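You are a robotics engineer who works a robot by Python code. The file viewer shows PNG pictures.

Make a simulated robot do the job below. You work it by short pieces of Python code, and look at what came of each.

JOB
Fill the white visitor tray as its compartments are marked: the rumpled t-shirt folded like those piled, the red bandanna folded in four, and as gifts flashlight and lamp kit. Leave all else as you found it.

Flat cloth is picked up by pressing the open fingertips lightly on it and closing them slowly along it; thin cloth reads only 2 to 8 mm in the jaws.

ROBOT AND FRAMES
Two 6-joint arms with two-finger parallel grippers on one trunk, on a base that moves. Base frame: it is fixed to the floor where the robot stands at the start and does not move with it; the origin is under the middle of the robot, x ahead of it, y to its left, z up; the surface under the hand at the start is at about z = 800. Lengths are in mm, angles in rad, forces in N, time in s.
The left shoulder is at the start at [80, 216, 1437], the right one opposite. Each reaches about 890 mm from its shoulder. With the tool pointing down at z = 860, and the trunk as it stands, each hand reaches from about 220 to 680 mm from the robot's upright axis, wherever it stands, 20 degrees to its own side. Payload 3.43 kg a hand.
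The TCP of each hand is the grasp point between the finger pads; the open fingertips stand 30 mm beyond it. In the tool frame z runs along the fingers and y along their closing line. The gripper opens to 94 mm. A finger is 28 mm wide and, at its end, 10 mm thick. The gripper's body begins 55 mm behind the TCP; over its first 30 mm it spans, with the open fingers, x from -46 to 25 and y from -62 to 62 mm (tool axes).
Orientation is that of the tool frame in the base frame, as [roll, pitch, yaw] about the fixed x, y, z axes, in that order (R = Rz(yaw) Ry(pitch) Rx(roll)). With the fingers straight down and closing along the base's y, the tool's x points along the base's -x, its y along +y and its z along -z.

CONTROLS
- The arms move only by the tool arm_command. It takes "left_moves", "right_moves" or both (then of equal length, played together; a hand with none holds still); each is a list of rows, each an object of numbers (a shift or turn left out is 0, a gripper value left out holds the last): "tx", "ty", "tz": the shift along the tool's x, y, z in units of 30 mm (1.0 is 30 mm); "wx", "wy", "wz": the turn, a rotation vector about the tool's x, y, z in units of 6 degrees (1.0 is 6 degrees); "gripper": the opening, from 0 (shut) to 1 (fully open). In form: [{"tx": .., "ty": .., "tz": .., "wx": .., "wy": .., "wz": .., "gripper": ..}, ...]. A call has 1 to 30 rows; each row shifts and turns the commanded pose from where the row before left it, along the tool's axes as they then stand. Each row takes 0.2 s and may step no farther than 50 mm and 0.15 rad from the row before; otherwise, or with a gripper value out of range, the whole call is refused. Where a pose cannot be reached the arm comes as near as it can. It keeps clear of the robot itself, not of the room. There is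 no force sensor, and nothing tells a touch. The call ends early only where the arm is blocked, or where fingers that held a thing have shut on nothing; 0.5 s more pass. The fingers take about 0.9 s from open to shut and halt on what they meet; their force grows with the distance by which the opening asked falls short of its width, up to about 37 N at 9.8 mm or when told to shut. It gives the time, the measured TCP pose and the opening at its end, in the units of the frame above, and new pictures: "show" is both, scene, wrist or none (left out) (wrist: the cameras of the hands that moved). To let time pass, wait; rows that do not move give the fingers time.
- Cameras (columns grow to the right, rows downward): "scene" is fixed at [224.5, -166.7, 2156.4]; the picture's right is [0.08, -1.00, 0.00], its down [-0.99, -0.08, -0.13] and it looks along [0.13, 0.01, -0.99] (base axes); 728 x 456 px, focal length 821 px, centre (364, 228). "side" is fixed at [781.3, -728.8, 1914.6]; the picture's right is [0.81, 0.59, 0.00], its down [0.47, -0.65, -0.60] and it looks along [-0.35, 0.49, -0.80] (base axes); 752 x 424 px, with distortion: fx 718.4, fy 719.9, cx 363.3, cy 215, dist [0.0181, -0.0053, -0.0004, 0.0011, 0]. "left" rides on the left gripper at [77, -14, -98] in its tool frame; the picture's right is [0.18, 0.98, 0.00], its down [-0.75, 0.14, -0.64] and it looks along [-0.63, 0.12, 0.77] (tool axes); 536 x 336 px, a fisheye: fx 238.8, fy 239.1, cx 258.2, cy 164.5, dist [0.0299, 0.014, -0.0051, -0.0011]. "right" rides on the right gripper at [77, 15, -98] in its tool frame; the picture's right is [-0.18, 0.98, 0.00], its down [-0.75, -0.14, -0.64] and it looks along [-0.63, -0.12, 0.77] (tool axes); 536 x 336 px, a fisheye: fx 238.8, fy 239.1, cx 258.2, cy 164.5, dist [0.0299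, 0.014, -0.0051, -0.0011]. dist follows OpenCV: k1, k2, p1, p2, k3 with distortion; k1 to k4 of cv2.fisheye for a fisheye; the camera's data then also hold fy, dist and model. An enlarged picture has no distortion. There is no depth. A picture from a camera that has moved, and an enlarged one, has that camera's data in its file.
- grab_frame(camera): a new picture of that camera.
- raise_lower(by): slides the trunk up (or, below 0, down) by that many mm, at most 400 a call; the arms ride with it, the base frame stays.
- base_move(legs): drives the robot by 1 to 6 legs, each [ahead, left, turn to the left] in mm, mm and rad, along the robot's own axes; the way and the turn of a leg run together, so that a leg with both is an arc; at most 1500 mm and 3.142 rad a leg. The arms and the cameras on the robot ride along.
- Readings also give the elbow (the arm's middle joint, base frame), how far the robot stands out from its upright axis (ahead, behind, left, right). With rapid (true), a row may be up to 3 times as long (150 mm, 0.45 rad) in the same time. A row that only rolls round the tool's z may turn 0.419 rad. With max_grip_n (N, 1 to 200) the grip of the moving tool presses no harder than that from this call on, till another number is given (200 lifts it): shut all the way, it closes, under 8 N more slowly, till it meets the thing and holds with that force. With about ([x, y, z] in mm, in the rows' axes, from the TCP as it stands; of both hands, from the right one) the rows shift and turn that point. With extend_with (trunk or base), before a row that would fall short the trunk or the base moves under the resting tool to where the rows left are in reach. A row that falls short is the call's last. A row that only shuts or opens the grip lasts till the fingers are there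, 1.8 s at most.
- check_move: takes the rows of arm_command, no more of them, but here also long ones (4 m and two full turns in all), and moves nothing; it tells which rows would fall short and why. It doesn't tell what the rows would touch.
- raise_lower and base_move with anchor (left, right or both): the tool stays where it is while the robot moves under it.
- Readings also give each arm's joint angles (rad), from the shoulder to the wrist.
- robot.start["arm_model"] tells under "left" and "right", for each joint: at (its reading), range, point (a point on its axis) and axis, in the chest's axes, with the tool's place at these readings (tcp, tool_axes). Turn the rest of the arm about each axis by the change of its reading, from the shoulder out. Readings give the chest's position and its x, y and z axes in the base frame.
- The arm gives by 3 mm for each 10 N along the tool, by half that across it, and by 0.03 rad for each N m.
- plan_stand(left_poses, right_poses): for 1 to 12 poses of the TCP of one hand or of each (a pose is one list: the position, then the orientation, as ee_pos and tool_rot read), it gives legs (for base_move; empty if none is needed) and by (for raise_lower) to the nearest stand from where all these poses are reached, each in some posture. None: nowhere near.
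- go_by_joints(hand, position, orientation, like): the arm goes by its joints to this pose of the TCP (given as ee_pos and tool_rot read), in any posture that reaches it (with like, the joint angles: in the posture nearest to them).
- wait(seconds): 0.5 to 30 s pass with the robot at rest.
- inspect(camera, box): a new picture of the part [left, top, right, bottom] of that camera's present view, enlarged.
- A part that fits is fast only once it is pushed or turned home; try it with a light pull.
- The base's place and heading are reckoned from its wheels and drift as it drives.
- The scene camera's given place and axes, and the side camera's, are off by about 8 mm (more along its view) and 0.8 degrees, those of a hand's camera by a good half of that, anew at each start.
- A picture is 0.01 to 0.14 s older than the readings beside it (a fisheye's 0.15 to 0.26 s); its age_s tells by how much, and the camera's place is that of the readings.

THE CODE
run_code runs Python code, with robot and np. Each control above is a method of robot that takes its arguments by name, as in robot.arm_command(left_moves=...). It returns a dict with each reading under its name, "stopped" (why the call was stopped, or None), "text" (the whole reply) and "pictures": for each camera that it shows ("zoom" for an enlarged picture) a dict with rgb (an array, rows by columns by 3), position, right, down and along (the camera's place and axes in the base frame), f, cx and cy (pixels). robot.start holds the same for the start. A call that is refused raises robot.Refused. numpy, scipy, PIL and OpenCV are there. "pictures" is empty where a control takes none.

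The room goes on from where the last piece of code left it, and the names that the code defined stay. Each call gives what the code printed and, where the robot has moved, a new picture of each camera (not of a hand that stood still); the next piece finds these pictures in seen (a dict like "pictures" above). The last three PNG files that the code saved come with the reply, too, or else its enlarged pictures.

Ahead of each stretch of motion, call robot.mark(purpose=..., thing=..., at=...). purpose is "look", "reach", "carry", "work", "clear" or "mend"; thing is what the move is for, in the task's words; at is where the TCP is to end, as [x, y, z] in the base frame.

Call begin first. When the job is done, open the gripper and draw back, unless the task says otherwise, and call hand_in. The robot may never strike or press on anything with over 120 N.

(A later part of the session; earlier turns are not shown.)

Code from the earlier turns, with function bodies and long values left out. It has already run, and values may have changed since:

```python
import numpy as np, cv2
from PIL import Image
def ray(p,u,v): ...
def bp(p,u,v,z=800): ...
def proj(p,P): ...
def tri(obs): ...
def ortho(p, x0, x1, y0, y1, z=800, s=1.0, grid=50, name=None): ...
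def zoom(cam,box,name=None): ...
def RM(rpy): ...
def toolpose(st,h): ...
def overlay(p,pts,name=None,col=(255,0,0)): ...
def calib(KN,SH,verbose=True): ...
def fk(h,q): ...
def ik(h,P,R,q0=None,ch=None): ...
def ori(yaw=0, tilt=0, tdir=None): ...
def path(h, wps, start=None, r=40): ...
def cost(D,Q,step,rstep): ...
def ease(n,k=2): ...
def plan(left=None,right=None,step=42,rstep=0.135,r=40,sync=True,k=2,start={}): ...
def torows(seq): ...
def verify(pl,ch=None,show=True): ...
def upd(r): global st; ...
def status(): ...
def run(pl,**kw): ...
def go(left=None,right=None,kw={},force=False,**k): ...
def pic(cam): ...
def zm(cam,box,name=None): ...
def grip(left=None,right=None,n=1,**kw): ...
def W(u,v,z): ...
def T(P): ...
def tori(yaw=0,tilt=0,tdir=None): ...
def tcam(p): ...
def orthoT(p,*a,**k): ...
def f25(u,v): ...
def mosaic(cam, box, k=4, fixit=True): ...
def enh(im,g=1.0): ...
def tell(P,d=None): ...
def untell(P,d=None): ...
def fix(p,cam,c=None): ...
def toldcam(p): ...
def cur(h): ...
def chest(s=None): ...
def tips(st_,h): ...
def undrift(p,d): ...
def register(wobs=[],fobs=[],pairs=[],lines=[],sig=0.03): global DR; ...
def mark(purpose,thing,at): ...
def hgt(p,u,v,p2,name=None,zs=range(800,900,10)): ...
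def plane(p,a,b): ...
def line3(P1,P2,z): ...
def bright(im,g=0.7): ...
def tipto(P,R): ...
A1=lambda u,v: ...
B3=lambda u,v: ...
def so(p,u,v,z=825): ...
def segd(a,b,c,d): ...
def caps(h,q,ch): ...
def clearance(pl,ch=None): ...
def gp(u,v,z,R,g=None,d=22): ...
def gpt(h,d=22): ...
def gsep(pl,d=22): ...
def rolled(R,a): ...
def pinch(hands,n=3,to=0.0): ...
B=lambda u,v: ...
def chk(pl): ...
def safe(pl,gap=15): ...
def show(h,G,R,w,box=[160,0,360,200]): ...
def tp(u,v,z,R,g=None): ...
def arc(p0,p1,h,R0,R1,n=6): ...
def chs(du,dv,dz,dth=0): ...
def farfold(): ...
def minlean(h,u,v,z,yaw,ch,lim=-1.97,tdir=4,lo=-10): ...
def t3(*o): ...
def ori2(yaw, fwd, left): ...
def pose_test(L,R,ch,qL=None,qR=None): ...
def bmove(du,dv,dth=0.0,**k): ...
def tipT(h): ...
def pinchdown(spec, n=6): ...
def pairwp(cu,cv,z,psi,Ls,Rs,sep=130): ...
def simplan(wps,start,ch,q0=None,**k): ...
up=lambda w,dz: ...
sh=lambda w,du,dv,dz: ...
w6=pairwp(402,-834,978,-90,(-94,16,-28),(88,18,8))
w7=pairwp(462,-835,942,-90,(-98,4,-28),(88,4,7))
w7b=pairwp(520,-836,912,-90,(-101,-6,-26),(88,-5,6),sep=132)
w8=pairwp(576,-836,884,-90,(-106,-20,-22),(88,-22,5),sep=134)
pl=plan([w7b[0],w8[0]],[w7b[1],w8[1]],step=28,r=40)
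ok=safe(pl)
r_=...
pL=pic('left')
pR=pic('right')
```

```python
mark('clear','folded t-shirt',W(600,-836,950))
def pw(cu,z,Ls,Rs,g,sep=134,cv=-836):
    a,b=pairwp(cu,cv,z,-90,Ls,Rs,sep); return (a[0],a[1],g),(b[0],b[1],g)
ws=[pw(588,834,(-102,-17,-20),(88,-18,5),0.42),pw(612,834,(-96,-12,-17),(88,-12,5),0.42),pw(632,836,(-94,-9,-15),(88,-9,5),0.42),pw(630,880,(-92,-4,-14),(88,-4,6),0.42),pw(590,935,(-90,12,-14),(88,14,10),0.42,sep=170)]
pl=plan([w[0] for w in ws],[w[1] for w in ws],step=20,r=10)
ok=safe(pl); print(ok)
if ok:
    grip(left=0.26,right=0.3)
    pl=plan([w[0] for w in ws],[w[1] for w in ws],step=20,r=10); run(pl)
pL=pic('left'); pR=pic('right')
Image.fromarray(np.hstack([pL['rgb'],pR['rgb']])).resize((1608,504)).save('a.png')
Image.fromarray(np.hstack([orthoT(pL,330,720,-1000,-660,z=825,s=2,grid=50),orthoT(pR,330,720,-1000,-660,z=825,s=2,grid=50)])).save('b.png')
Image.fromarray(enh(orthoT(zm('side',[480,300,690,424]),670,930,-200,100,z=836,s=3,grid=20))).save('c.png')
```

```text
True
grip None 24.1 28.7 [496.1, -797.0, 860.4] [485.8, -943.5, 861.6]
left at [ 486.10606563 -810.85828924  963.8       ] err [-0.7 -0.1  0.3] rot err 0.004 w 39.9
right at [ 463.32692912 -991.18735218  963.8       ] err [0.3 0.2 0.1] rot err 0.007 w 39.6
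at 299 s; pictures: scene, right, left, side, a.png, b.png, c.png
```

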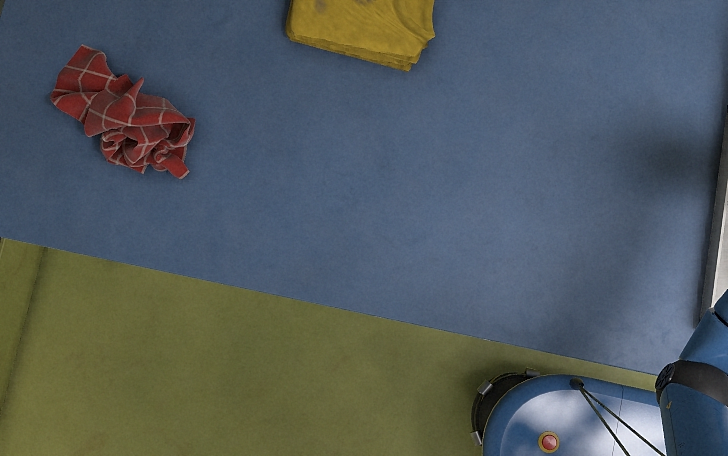

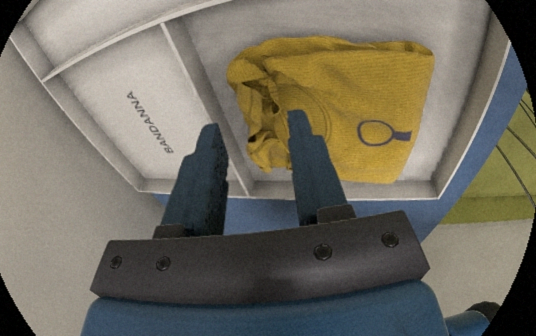

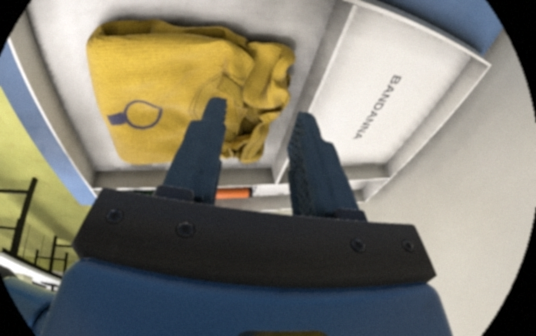

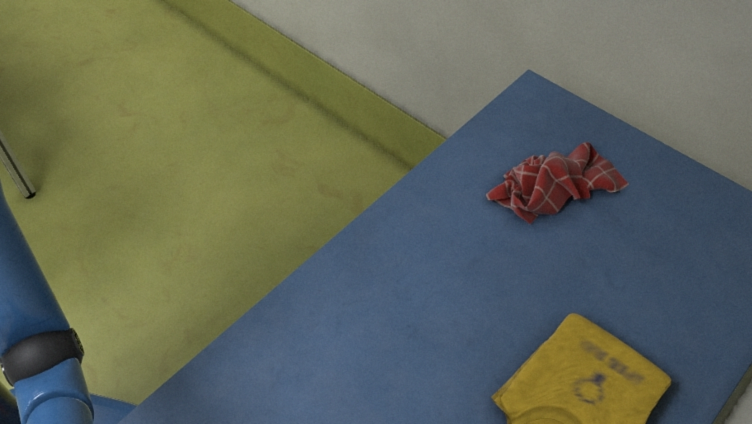

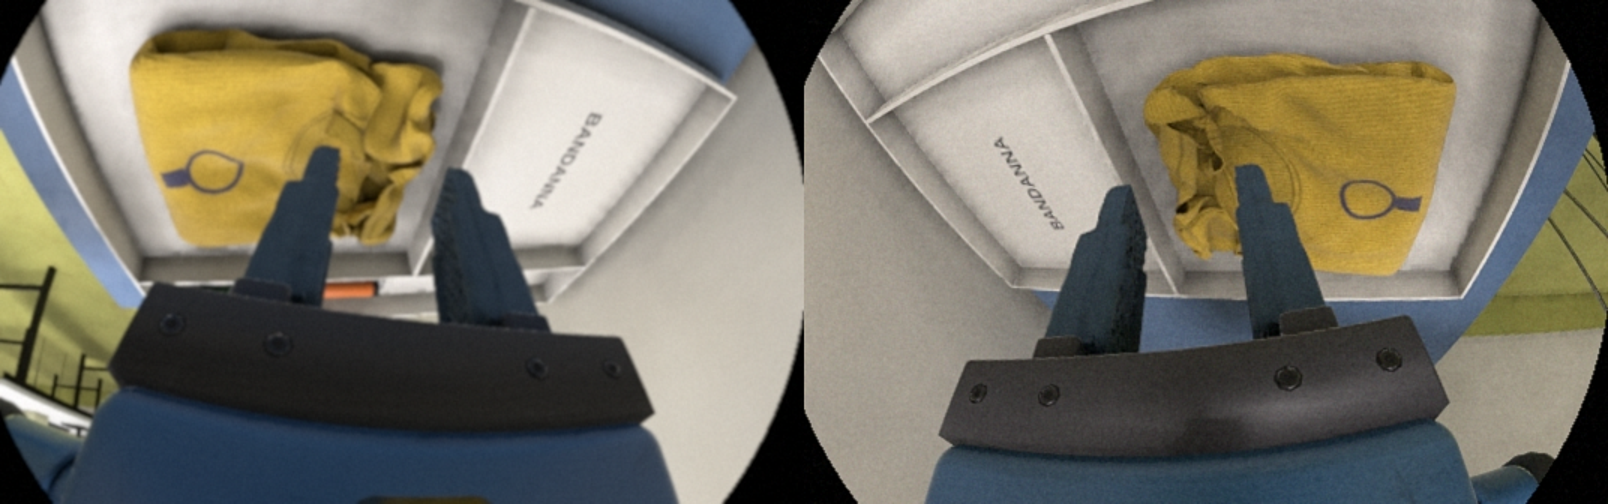

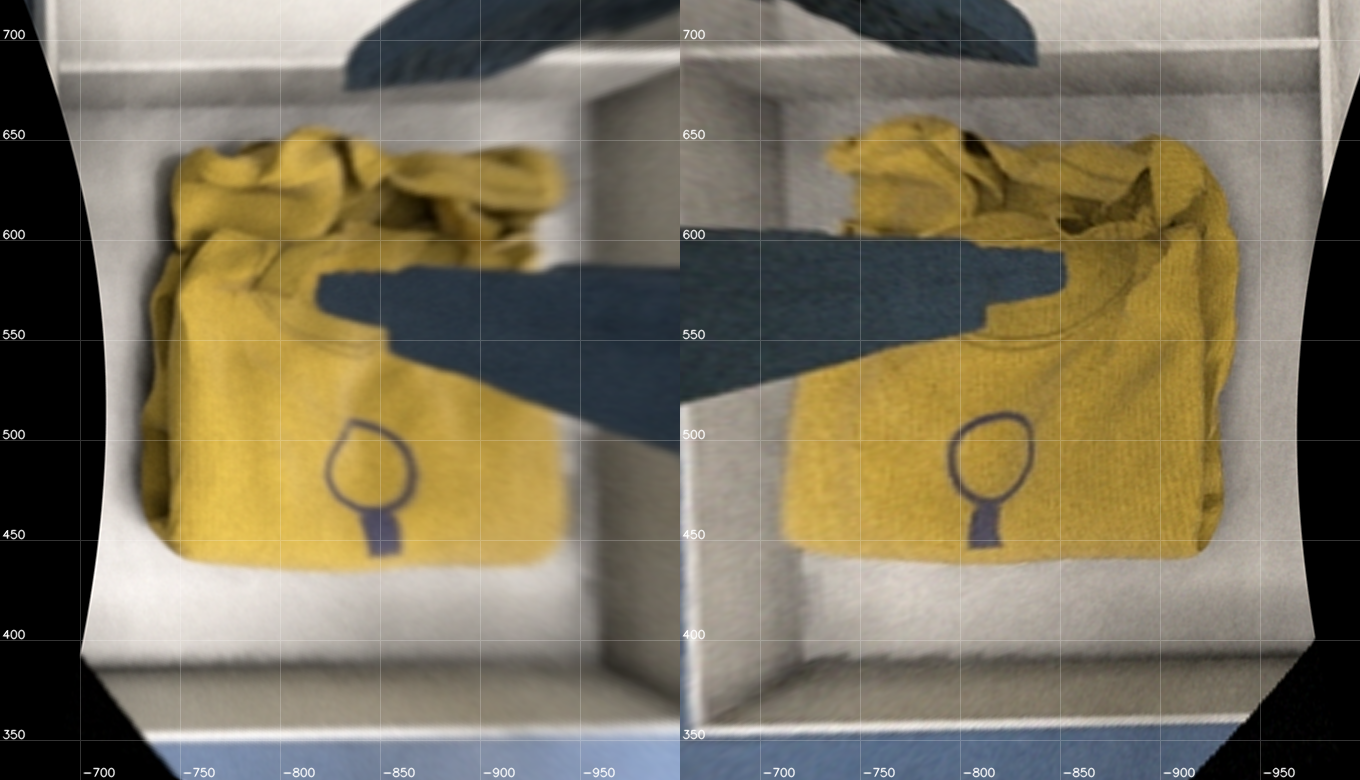

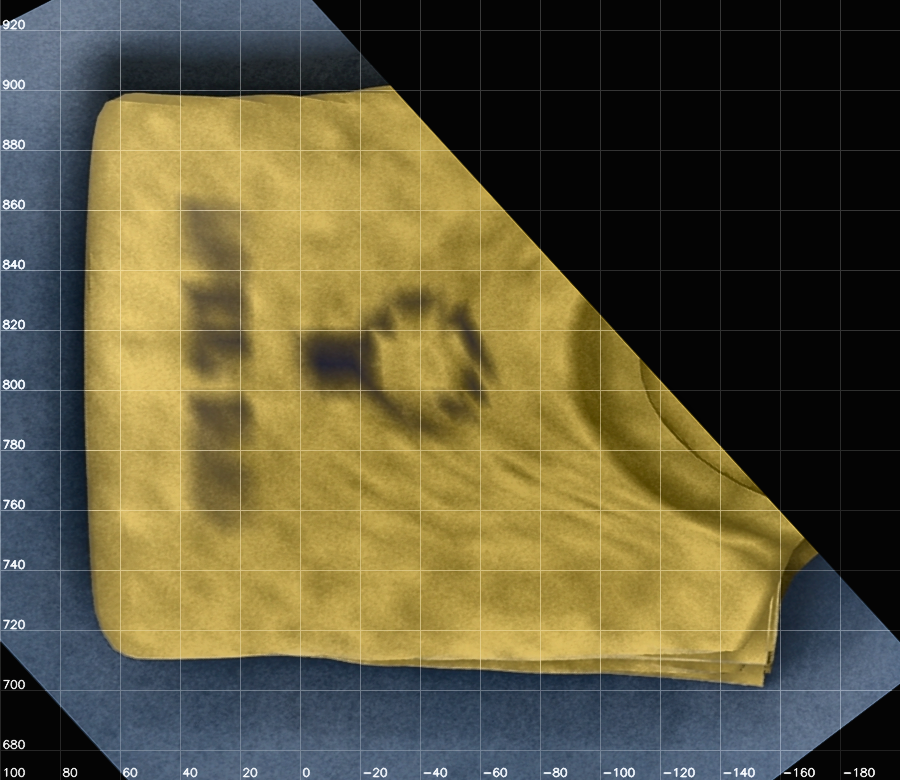

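```python
pl_=zm('left',[180,10,320,175],'a.png')
pr=zm('right',[205,25,345,190],'b.png')
for n_,p_ in(('a',pl_),('b',pr)): Image.fromarray(enh(p_['rgb'])).resize((900,900)).save(n_+'.png')
print(t3((pL,110,121),(pR,411,136)),t3((pL,160,112),(pR,357,130)))
```

```text
(array([ 455. , -833.1,  846.5]), array([0.3, 0.3])) (array([ 512.9, -830.5,  836.1]), array([2.5, 2.5]))
at 299 s; pictures: a.png, b.png
```

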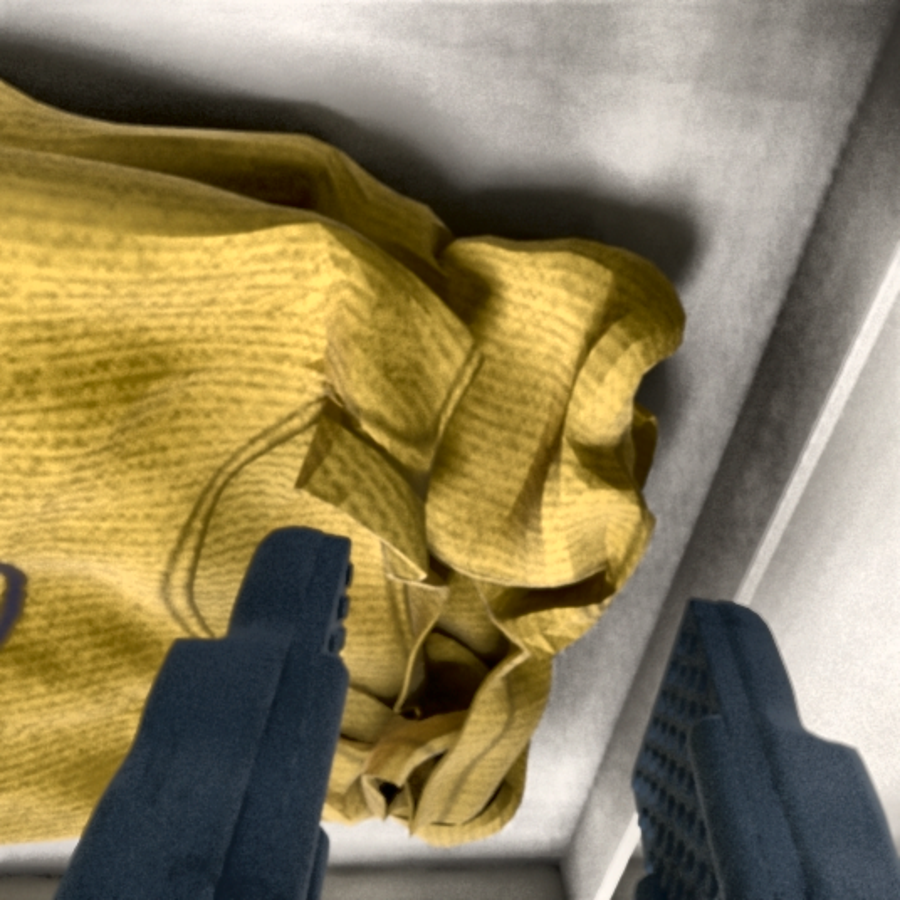

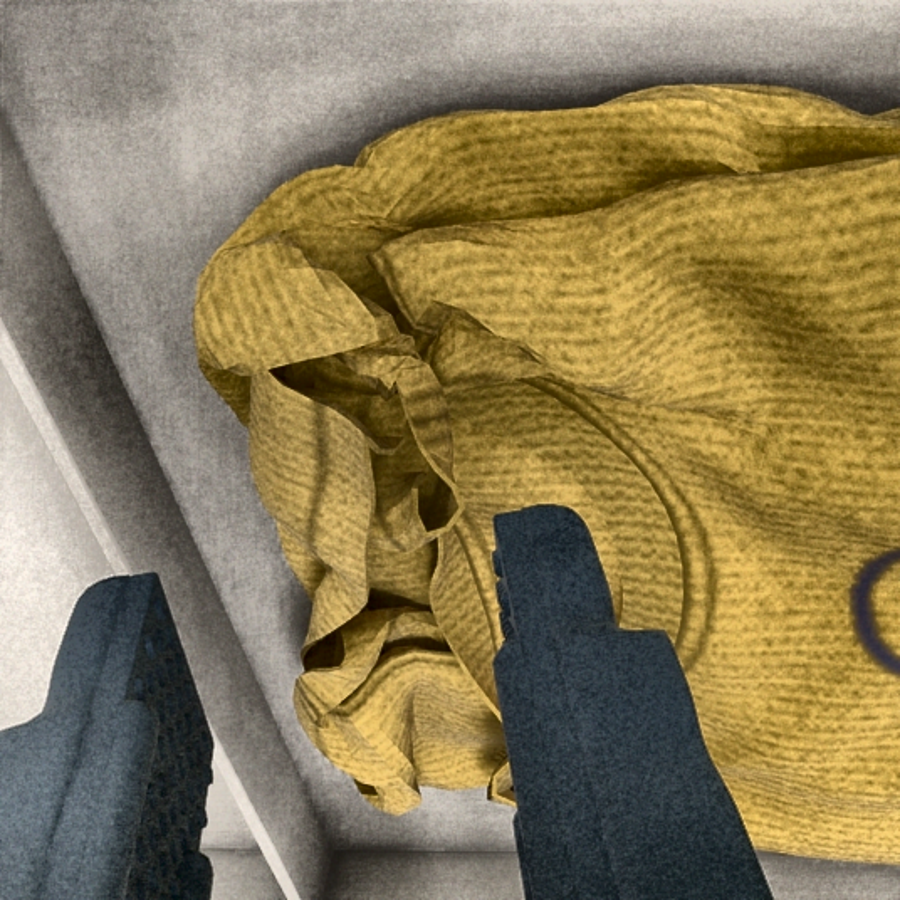

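```python
k_=536/900
def tz(a,b): return t3((pl_,a[0]*k_,a[1]*k_),(pr,b[0]*k_,b[1]*k_))
for name,a,b in [('hem edge L end',(520,652),(310,640)),('hem edge R end',(415,835),(272,368)),('collar R',(400,712),(460,510)),('L shoulder',(480,350),(492,790)),('L flap inner',(430,520),(440,650)),('hem out L',(683,330),(415,808)),('hem out mid',(650,515),(298,682)),('neck seam',(163,590),(715,590)),('R shoulder',(335,818),(372,255)),('tab',(387,792),(410,345))]:
    print(name,tz(a,b))
Image.fromarray(np.hstack([enh(orthoT(pl_,530,690,-960,-720,z=832,s=3.2,grid=20)),enh(orthoT(pr,530,690,-960,-720,z=832,s=3.2,grid=20))])).save('c.png')
```

```text
hem edge L end (array([ 631.7, -835.5,  847.1]), array([6.2, 6.2]))
hem edge R end (array([ 617.5, -909.4,  848.8]), array([7.4, 7.4]))
collar R (array([ 599.1, -863.6,  838.9]), array([1.7, 1.7]))
L shoulder (array([ 603.5, -762.8,  838.4]), array([0.8, 0.8]))
L flap inner (array([ 607.1, -811.6,  828.8]), array([5.4, 5.4]))
hem out L (array([ 634.4, -752. ,  840.1]), array([5.6, 5.6]))
hem out mid (array([ 653.2, -802.4,  831.9]), array([0.9, 0.9]))
neck seam (array([ 543.1, -831.8,  832.6]), array([0.9, 0.9]))
R shoulder (array([ 597.2, -920.6,  833.6]), array([8.3, 8.3]))
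tab (array([ 602.1, -902.1,  835.4]), array([0.4, 0.4]))
at 299 s; pictures: c.png
```

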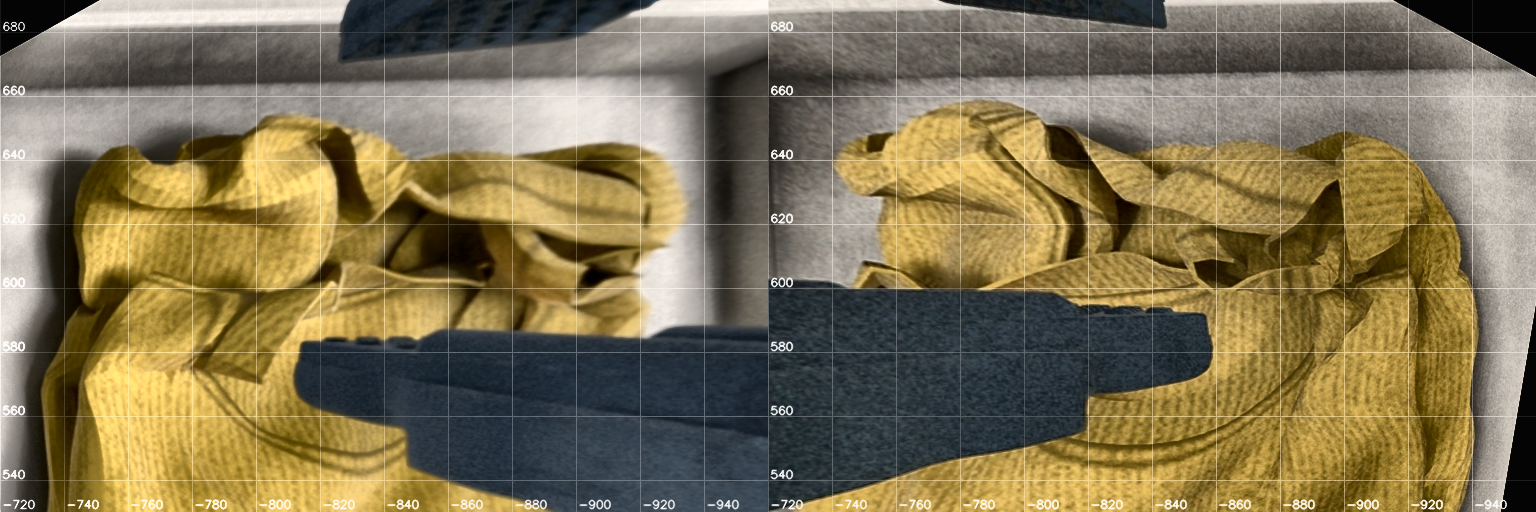

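```python
mark('work','t-shirt hem',W(585,-836,846))
LA=ori2(-90,1,-9); RA=ori2(90,1,7)
pl=plan([tp(591,-775,865,ori2(-90,4,-10),0.27),tp(591,-777,817,LA,0.27)],[tp(591,-899,865,ori2(90,4,8),0.27),tp(591,-897,816.5,RA,0.27)],step=24,r=15)
ok=safe(pl); print(ok); clearance(pl)
if ok: run(pl)
print(tipT('left'),tipT('right'))
pL=pic('left'); pR=pic('right')
Image.fromarray(np.hstack([pL['rgb'],pR['rgb']])).resize((1608,504)).save('a.png')
```

```text
True
arm gap [130, 125, 114, 98, 82, 71, 67, 64, 63] lowest body z 891
left at [ 489.93034559 -840.13600915  848.        ] err [ 0.2 -0.3  1.4] rot err 0.009 w 25.1
right at [ 473.48981728 -967.47731835  848.1       ] err [-0.3 -0.3  1.8] rot err 0.003 w 24.8
[ 591.2 -777.6  818.4] [ 590.7 -897.4  818.3]
at 301 s; pictures: scene, right, left, side, a.png
```

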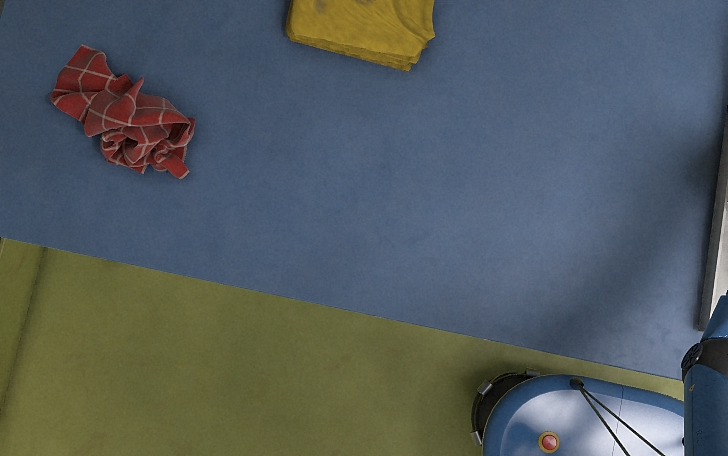

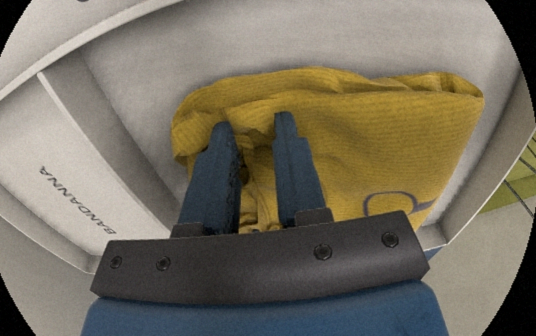

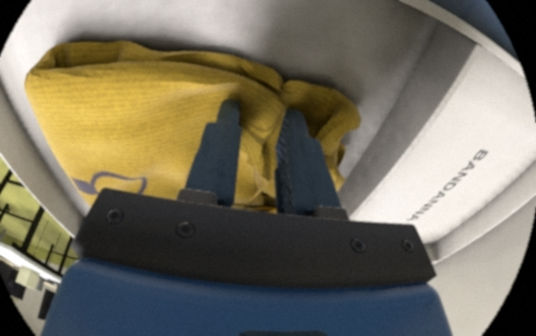

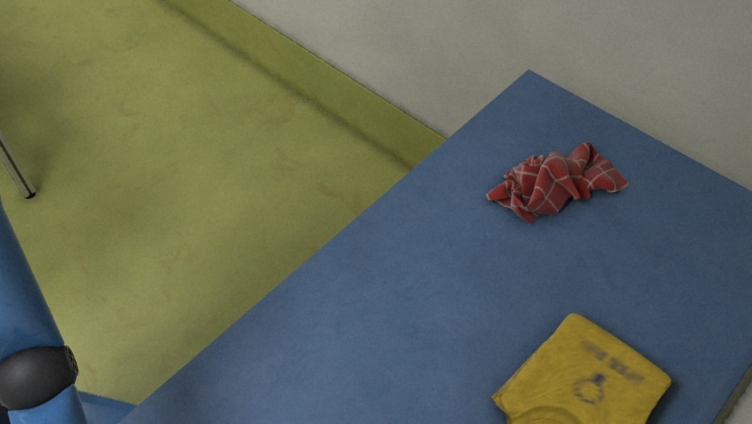

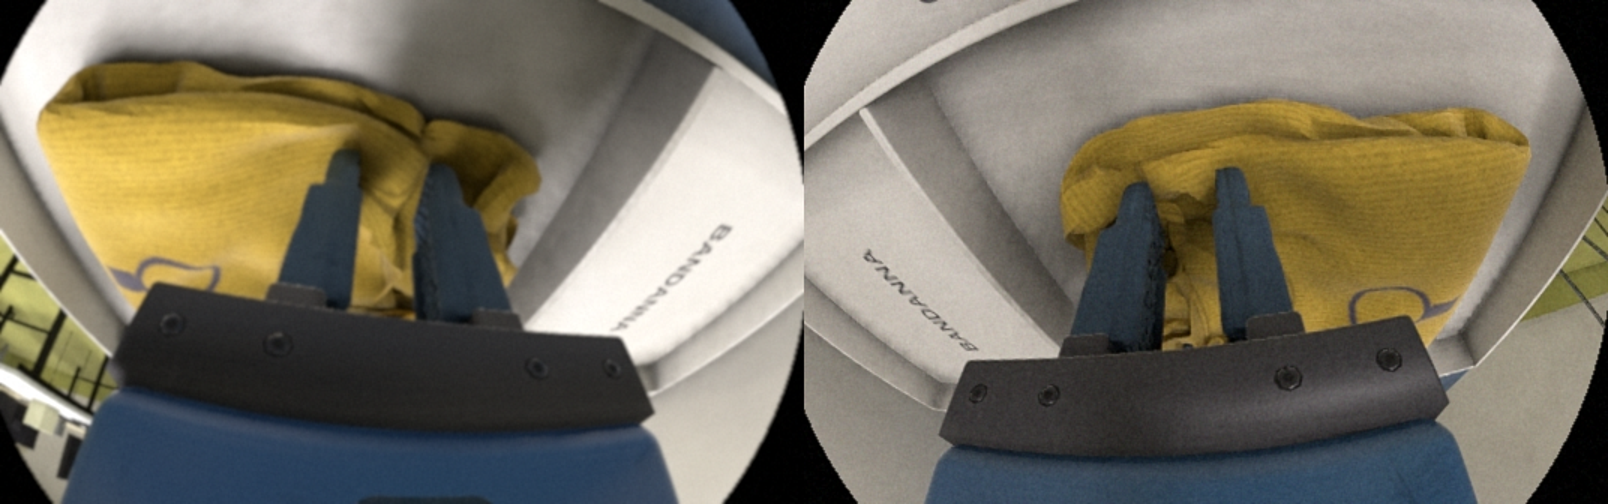

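```python
pl={}
for h in('left','right'):
    p,R=cur(h); d=W(-17,0,-1)-W(0,0,0)
    pl[h]=[(p+d*s,R,0.27+0.73*min(1,s*7/6)) for s in np.linspace(0,1,8)]
run(pl)
print(tipT('left'),tipT('right'))
pL=pic('left'); pR=pic('right')
Image.fromarray(np.hstack([pL['rgb'],pR['rgb']])).resize((1608,504)).save('a.png')
Image.fromarray(np.hstack([enh(orthoT(pL,350,700,-960,-700,z=822,s=2.5,grid=20)),enh(orthoT(pR,350,700,-970,-710,z=822,s=2.5,grid=20))])).save('b.png')
```

```text
left at [ 473.78777193 -838.38463373  847.        ] err [ 0.7 -0.4  0. ] rot err 0.006 w 93.7
right at [ 456.97575238 -965.01040519  846.2       ] err [ 0.4  0.4 -0.9] rot err 0.001 w 93.7
[ 574.9 -777.7  817.4] [ 574.  -897.   816.4]
at 303 s; pictures: scene, right, left, side, a.png, b.png
```

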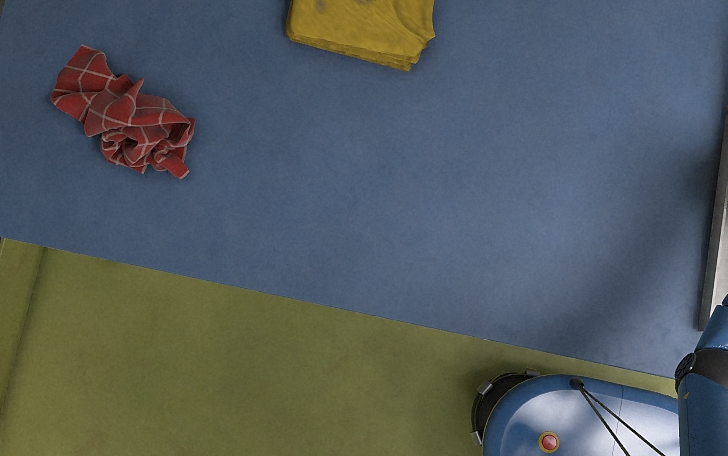

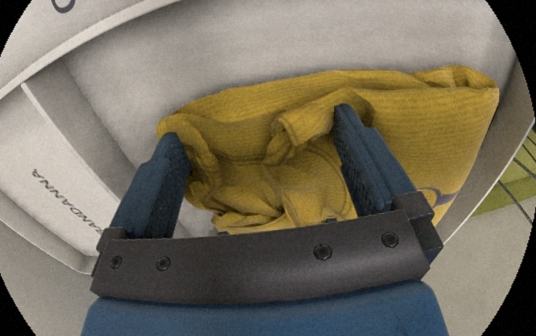

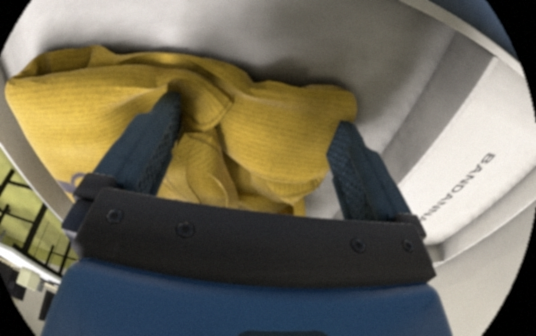

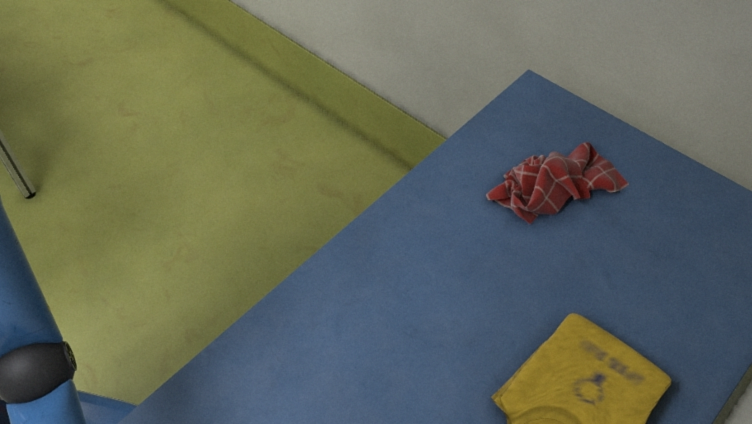

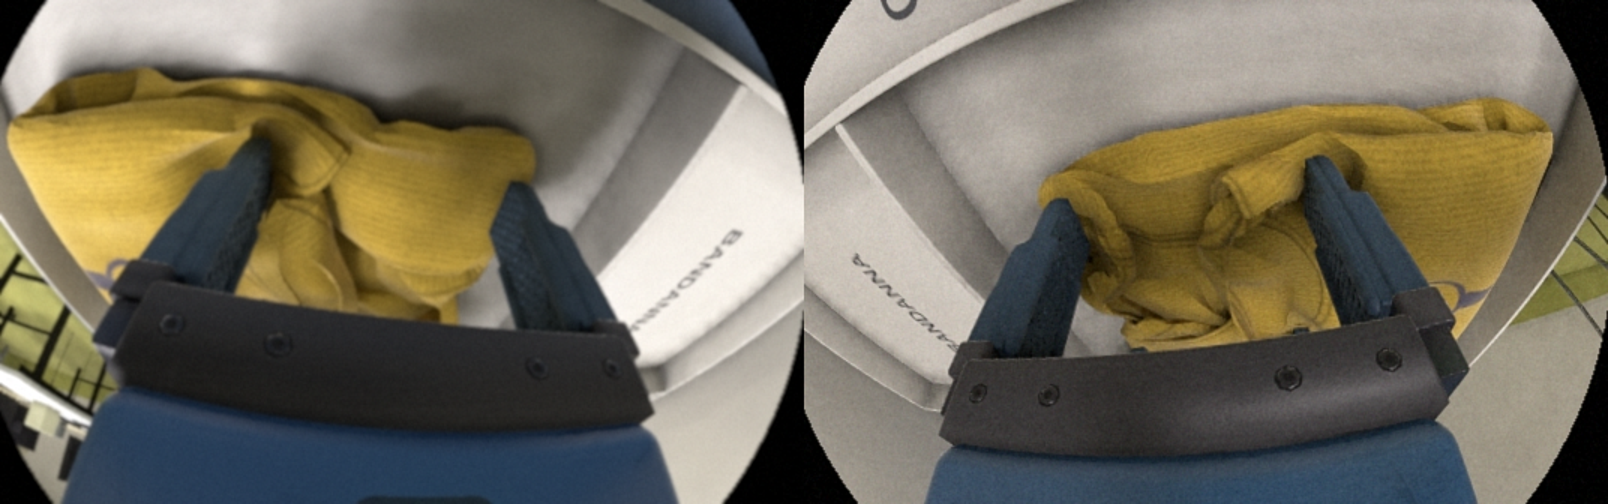

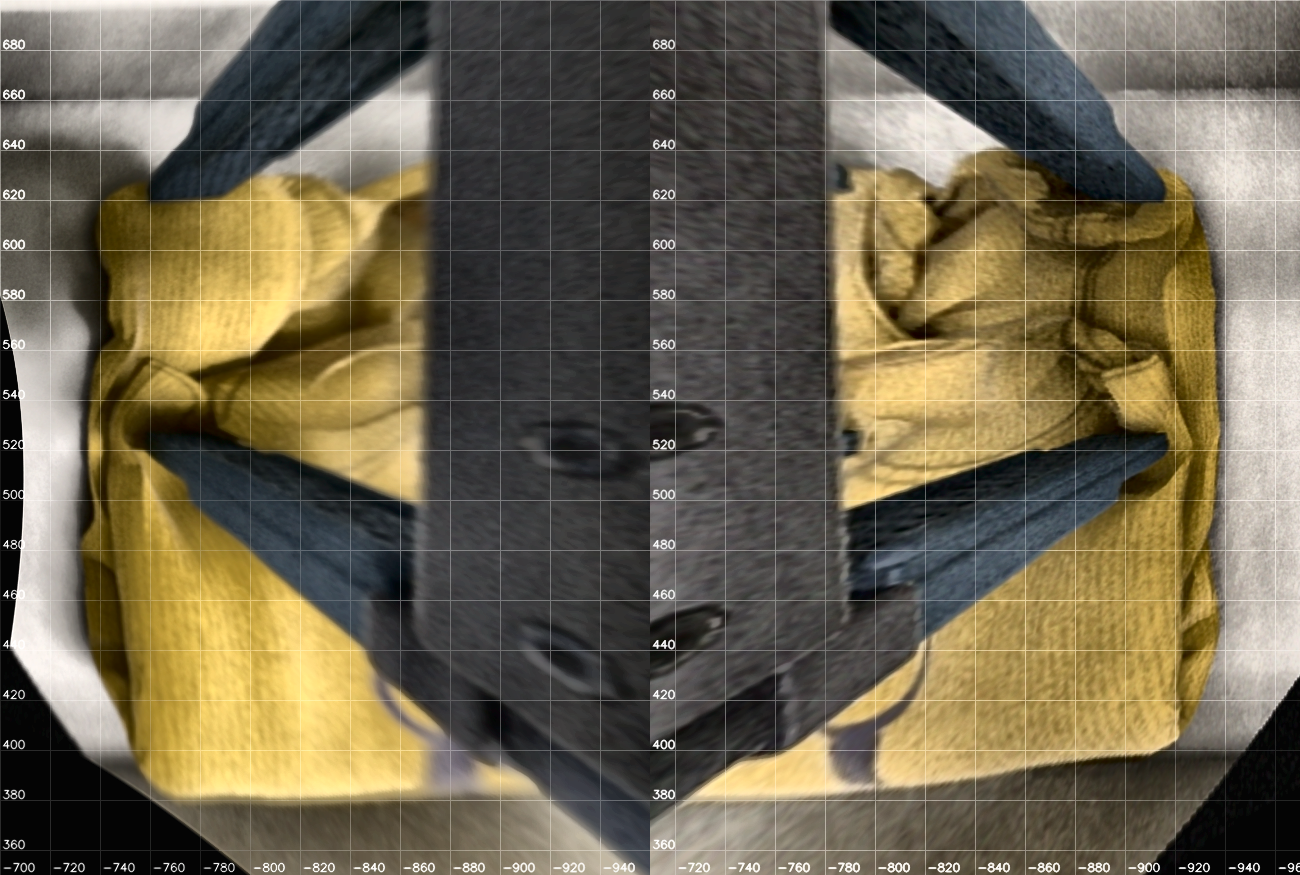

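```python
mark('reach','t-shirt shoulders',W(553,-836,855))
pl=plan([tp(578,-775,850,ori2(-90,0,-9),0.95),tp(556,-768,868,ori2(-90,-2,-9),0.42)],[tp(578,-899,850,ori2(90,0,7),0.95),tp(556,-902,868,ori2(90,-2,7),0.42)],step=18,r=10)
ok=safe(pl); print(ok)
if ok: run(pl)
print(tipT('left'),tipT('right'))
pl_=zm('left',[170,20,370,215],'a.png'); pr=zm('right',[150,30,350,225],'b.png')
for n_,p_ in(('a',pl_),('b',pr)): Image.fromarray(enh(p_['rgb'])).resize((900,900)).save(n_+'.png')
pL=pic('left'); pR=pic('right')
Image.fromarray(np.hstack([enh(orthoT(pL,370,690,-960,-700,z=828,s=2.5,grid=20)),enh(orthoT(pR,370,690,-970,-710,z=828,s=2.5,grid=20))])).save('c.png')
```

```text
True
left at [ 457.36047914 -826.31342618  896.8       ] err [-0.3  0.4 -0.8] rot err 0.009 w 39.9
right at [ 439.60046179 -969.01406312  896.7       ] err [-0.4 -1.1 -1.1] rot err 0.007 w 38.9
[ 555.8 -767.8  867.2] [ 555.9 -903.   867. ]
at 304 s; pictures: scene, right, left, side, a.png, b.png, c.png
```

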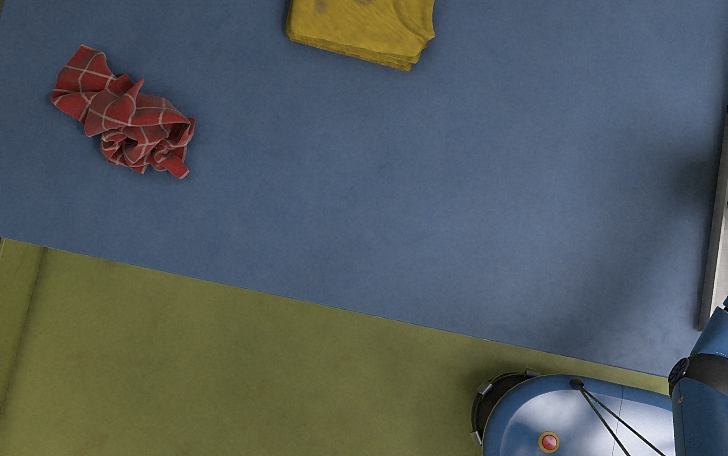

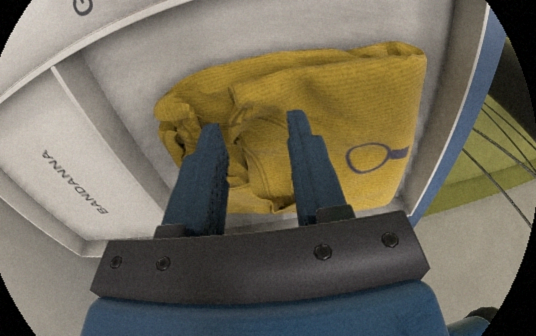

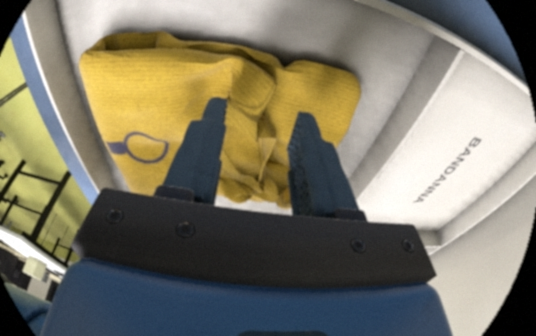

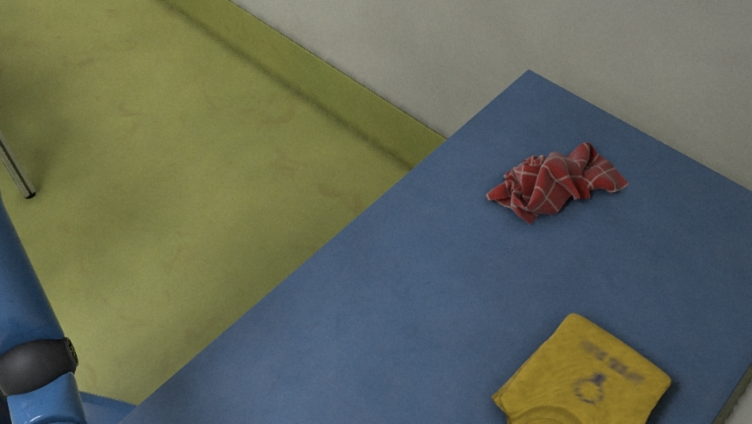

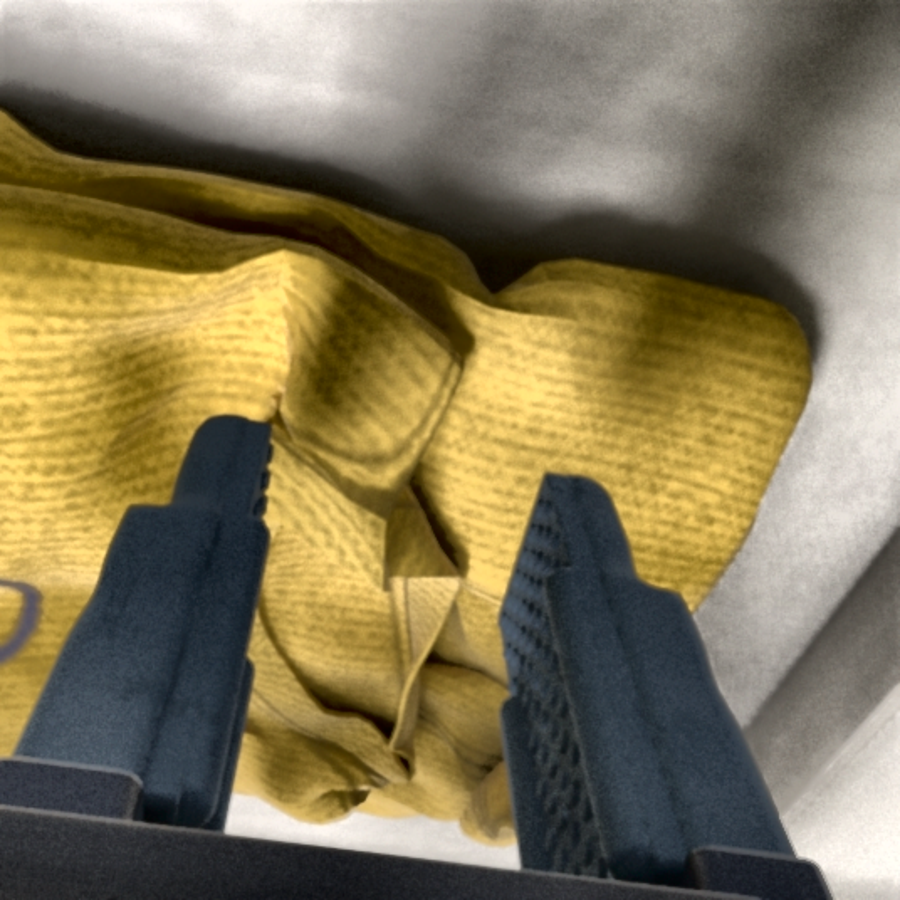

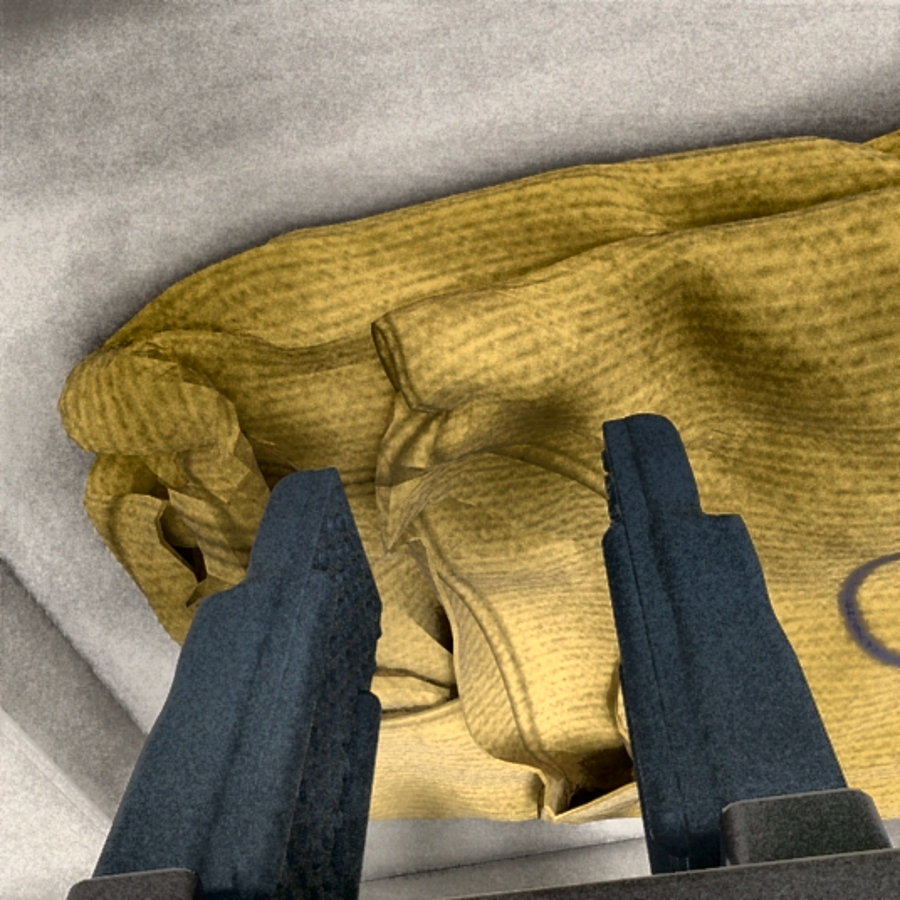

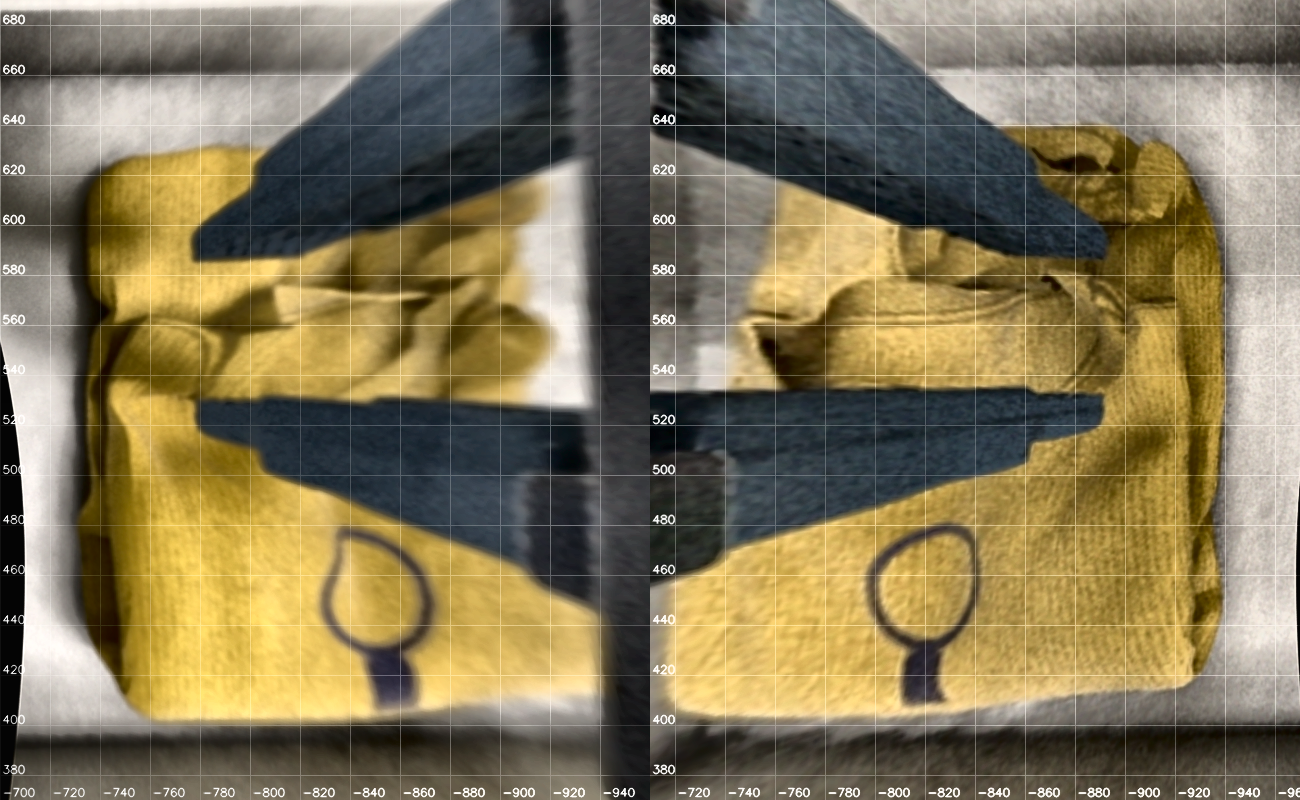

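```python
for name,a,b in [('L shoulder',(460,362),(553,818)),('L neck',(412,487),(545,778)),('L ridge',(288,252),(650,780)),('collar L',(458,578),(462,725)),('R collar',(392,750),(388,550)),('R neck',(408,785),(412,408)),('R shoulder',(362,800),(375,325)),('hem R',(490,842),(62,400))]:
    print(name,tz(a,b))
```

```text
L shoulder (array([ 561.8, -755.1,  833.2]), array([1.3, 1.3]))
L neck (array([ 559.7, -781.4,  835.9]), array([0.1, 0.1]))
L ridge (array([ 529.6, -748.2,  820.3]), array([0.5, 0.5]))
collar L (array([ 576.6, -806.5,  831.9]), array([1.5, 1.5]))
R collar (array([ 576.4, -872.4,  832.9]), array([4.1, 4.1]))
R neck (array([ 575.2, -898.1,  823.7]), array([6.6, 6.6]))
R shoulder (array([ 570.7, -916.2,  820.7]), array([0.6, 0.6]))
hem R (array([ 620.3, -920.5,  830.5]), array([8., 8.]))
at 304 s; pictures: none, as the robot has not moved
```

```python
LA=ori2(-90,-4,-9); RA=ori2(90,-4,7)
pl=plan([tp(550,-766,822,LA,0.41)],[tp(557,-904,818.5,RA,0.41)],step=18)
ok=safe(pl); print(ok)
if ok:
    run(pl); pinch(['left','right'],n=3)
pl_=zm('left',[170,20,370,215],'a.png'); pr=zm('right',[150,30,350,225],'b.png')
for n_,p_ in(('a',pl_),('b',pr)): Image.fromarray(enh(p_['rgb'])).resize((800,800)).save(n_+'.png')
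```

```text
True
left at [ 452.13725107 -824.30148967  850.7       ] err [-0.9 -0.2 -0.9] rot err 0.008 w 38.9
right at [ 441.37484411 -969.68605074  848.4       ] err [-0.4  0.5  0.2] rot err 0.005 w 38.9
pinch None 317.1 5.0 5.9 [ 551.9 -761.3  851.4] [ 558.5 -907.5  848.7]
at 317 s; pictures: scene, right, left, side, a.png, b.png
```

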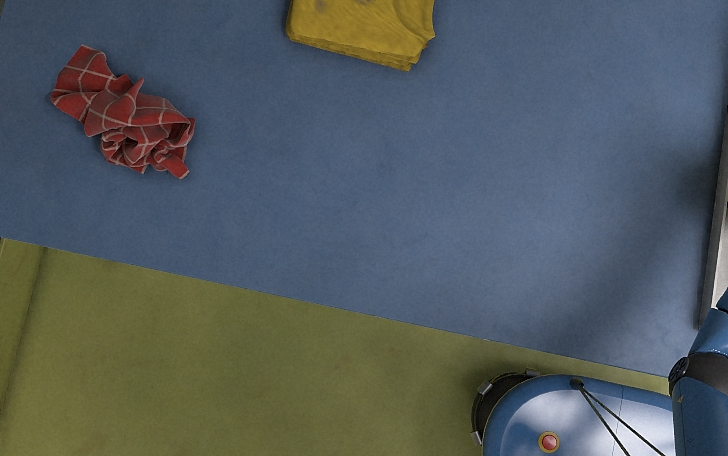

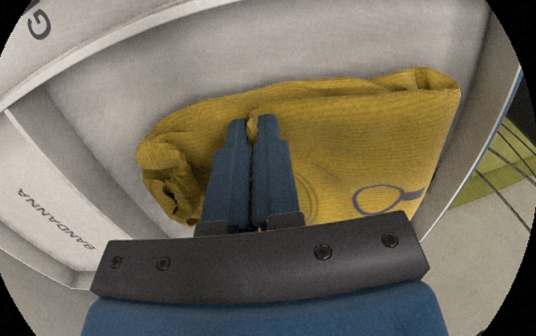

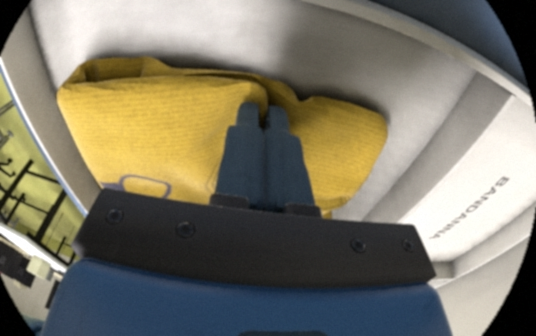

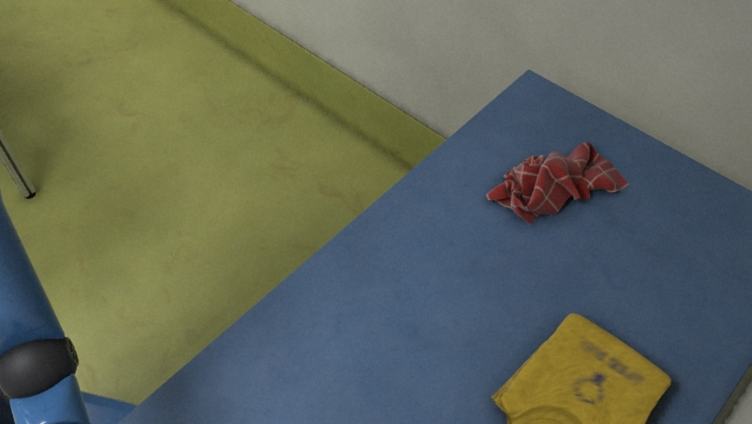

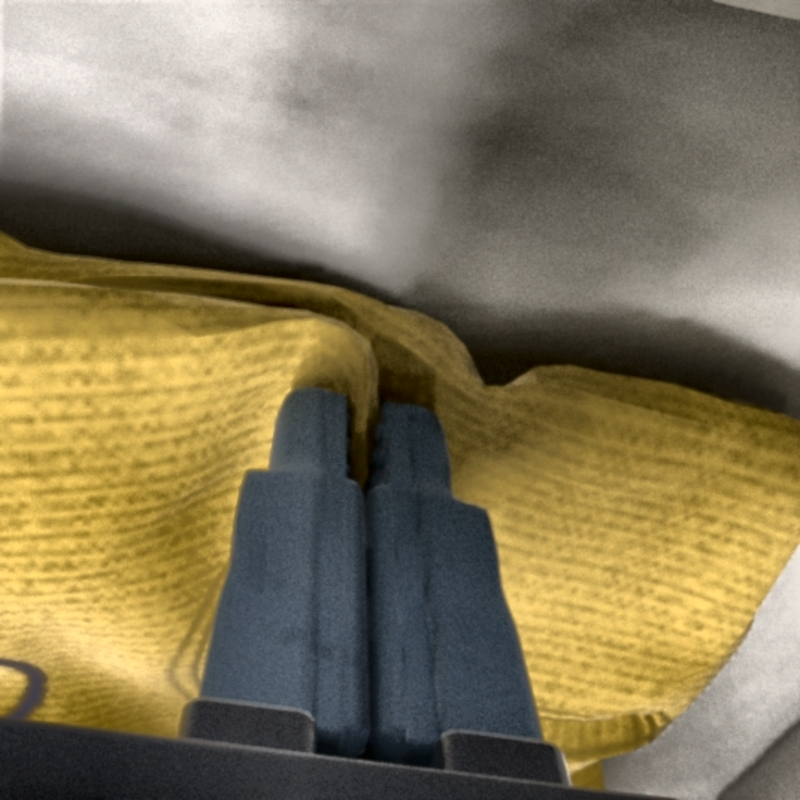

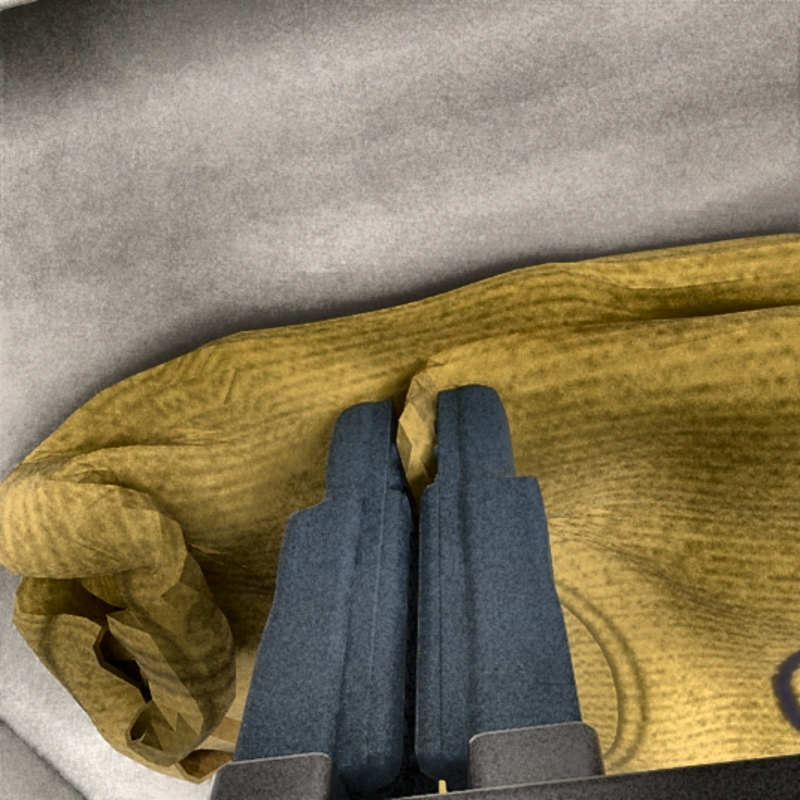

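```python
mark('work','t-shirt shoulders',W(632,-836,868))
pl=plan([tp(556,-765,872,ori2(-90,-4,-9),0),tp(600,-765,884,ori2(-90,-8,-9),0)],[tp(561,-905,872,ori2(90,-4,7),0),tp(602,-905,884,ori2(90,-8,7),0)],step=18,r=20)
ok=safe(pl); print(ok)
if ok: run(pl)
pL=pic('left'); pR=pic('right')
Image.fromarray(np.hstack([pL['rgb'],pR['rgb']])).resize((1608,504)).save('a.png')
Image.fromarray(np.hstack([enh(orthoT(pL,370,690,-960,-700,z=825,s=2.5,grid=20)),enh(orthoT(pR,370,690,-970,-710,z=825,s=2.5,grid=20))])).save('c.png')
```

```text
True
left at [ 505.08145469 -829.23720678  913.        ] err [ 0.3  0.4 -0.3] rot err 0.002 w 4.3
right at [ 488.33122617 -976.6823486   913.2       ] err [-0.   0.3 -0.3] rot err 0.007 w 5.3
at 319 s; pictures: scene, right, left, side, a.png, c.png
```

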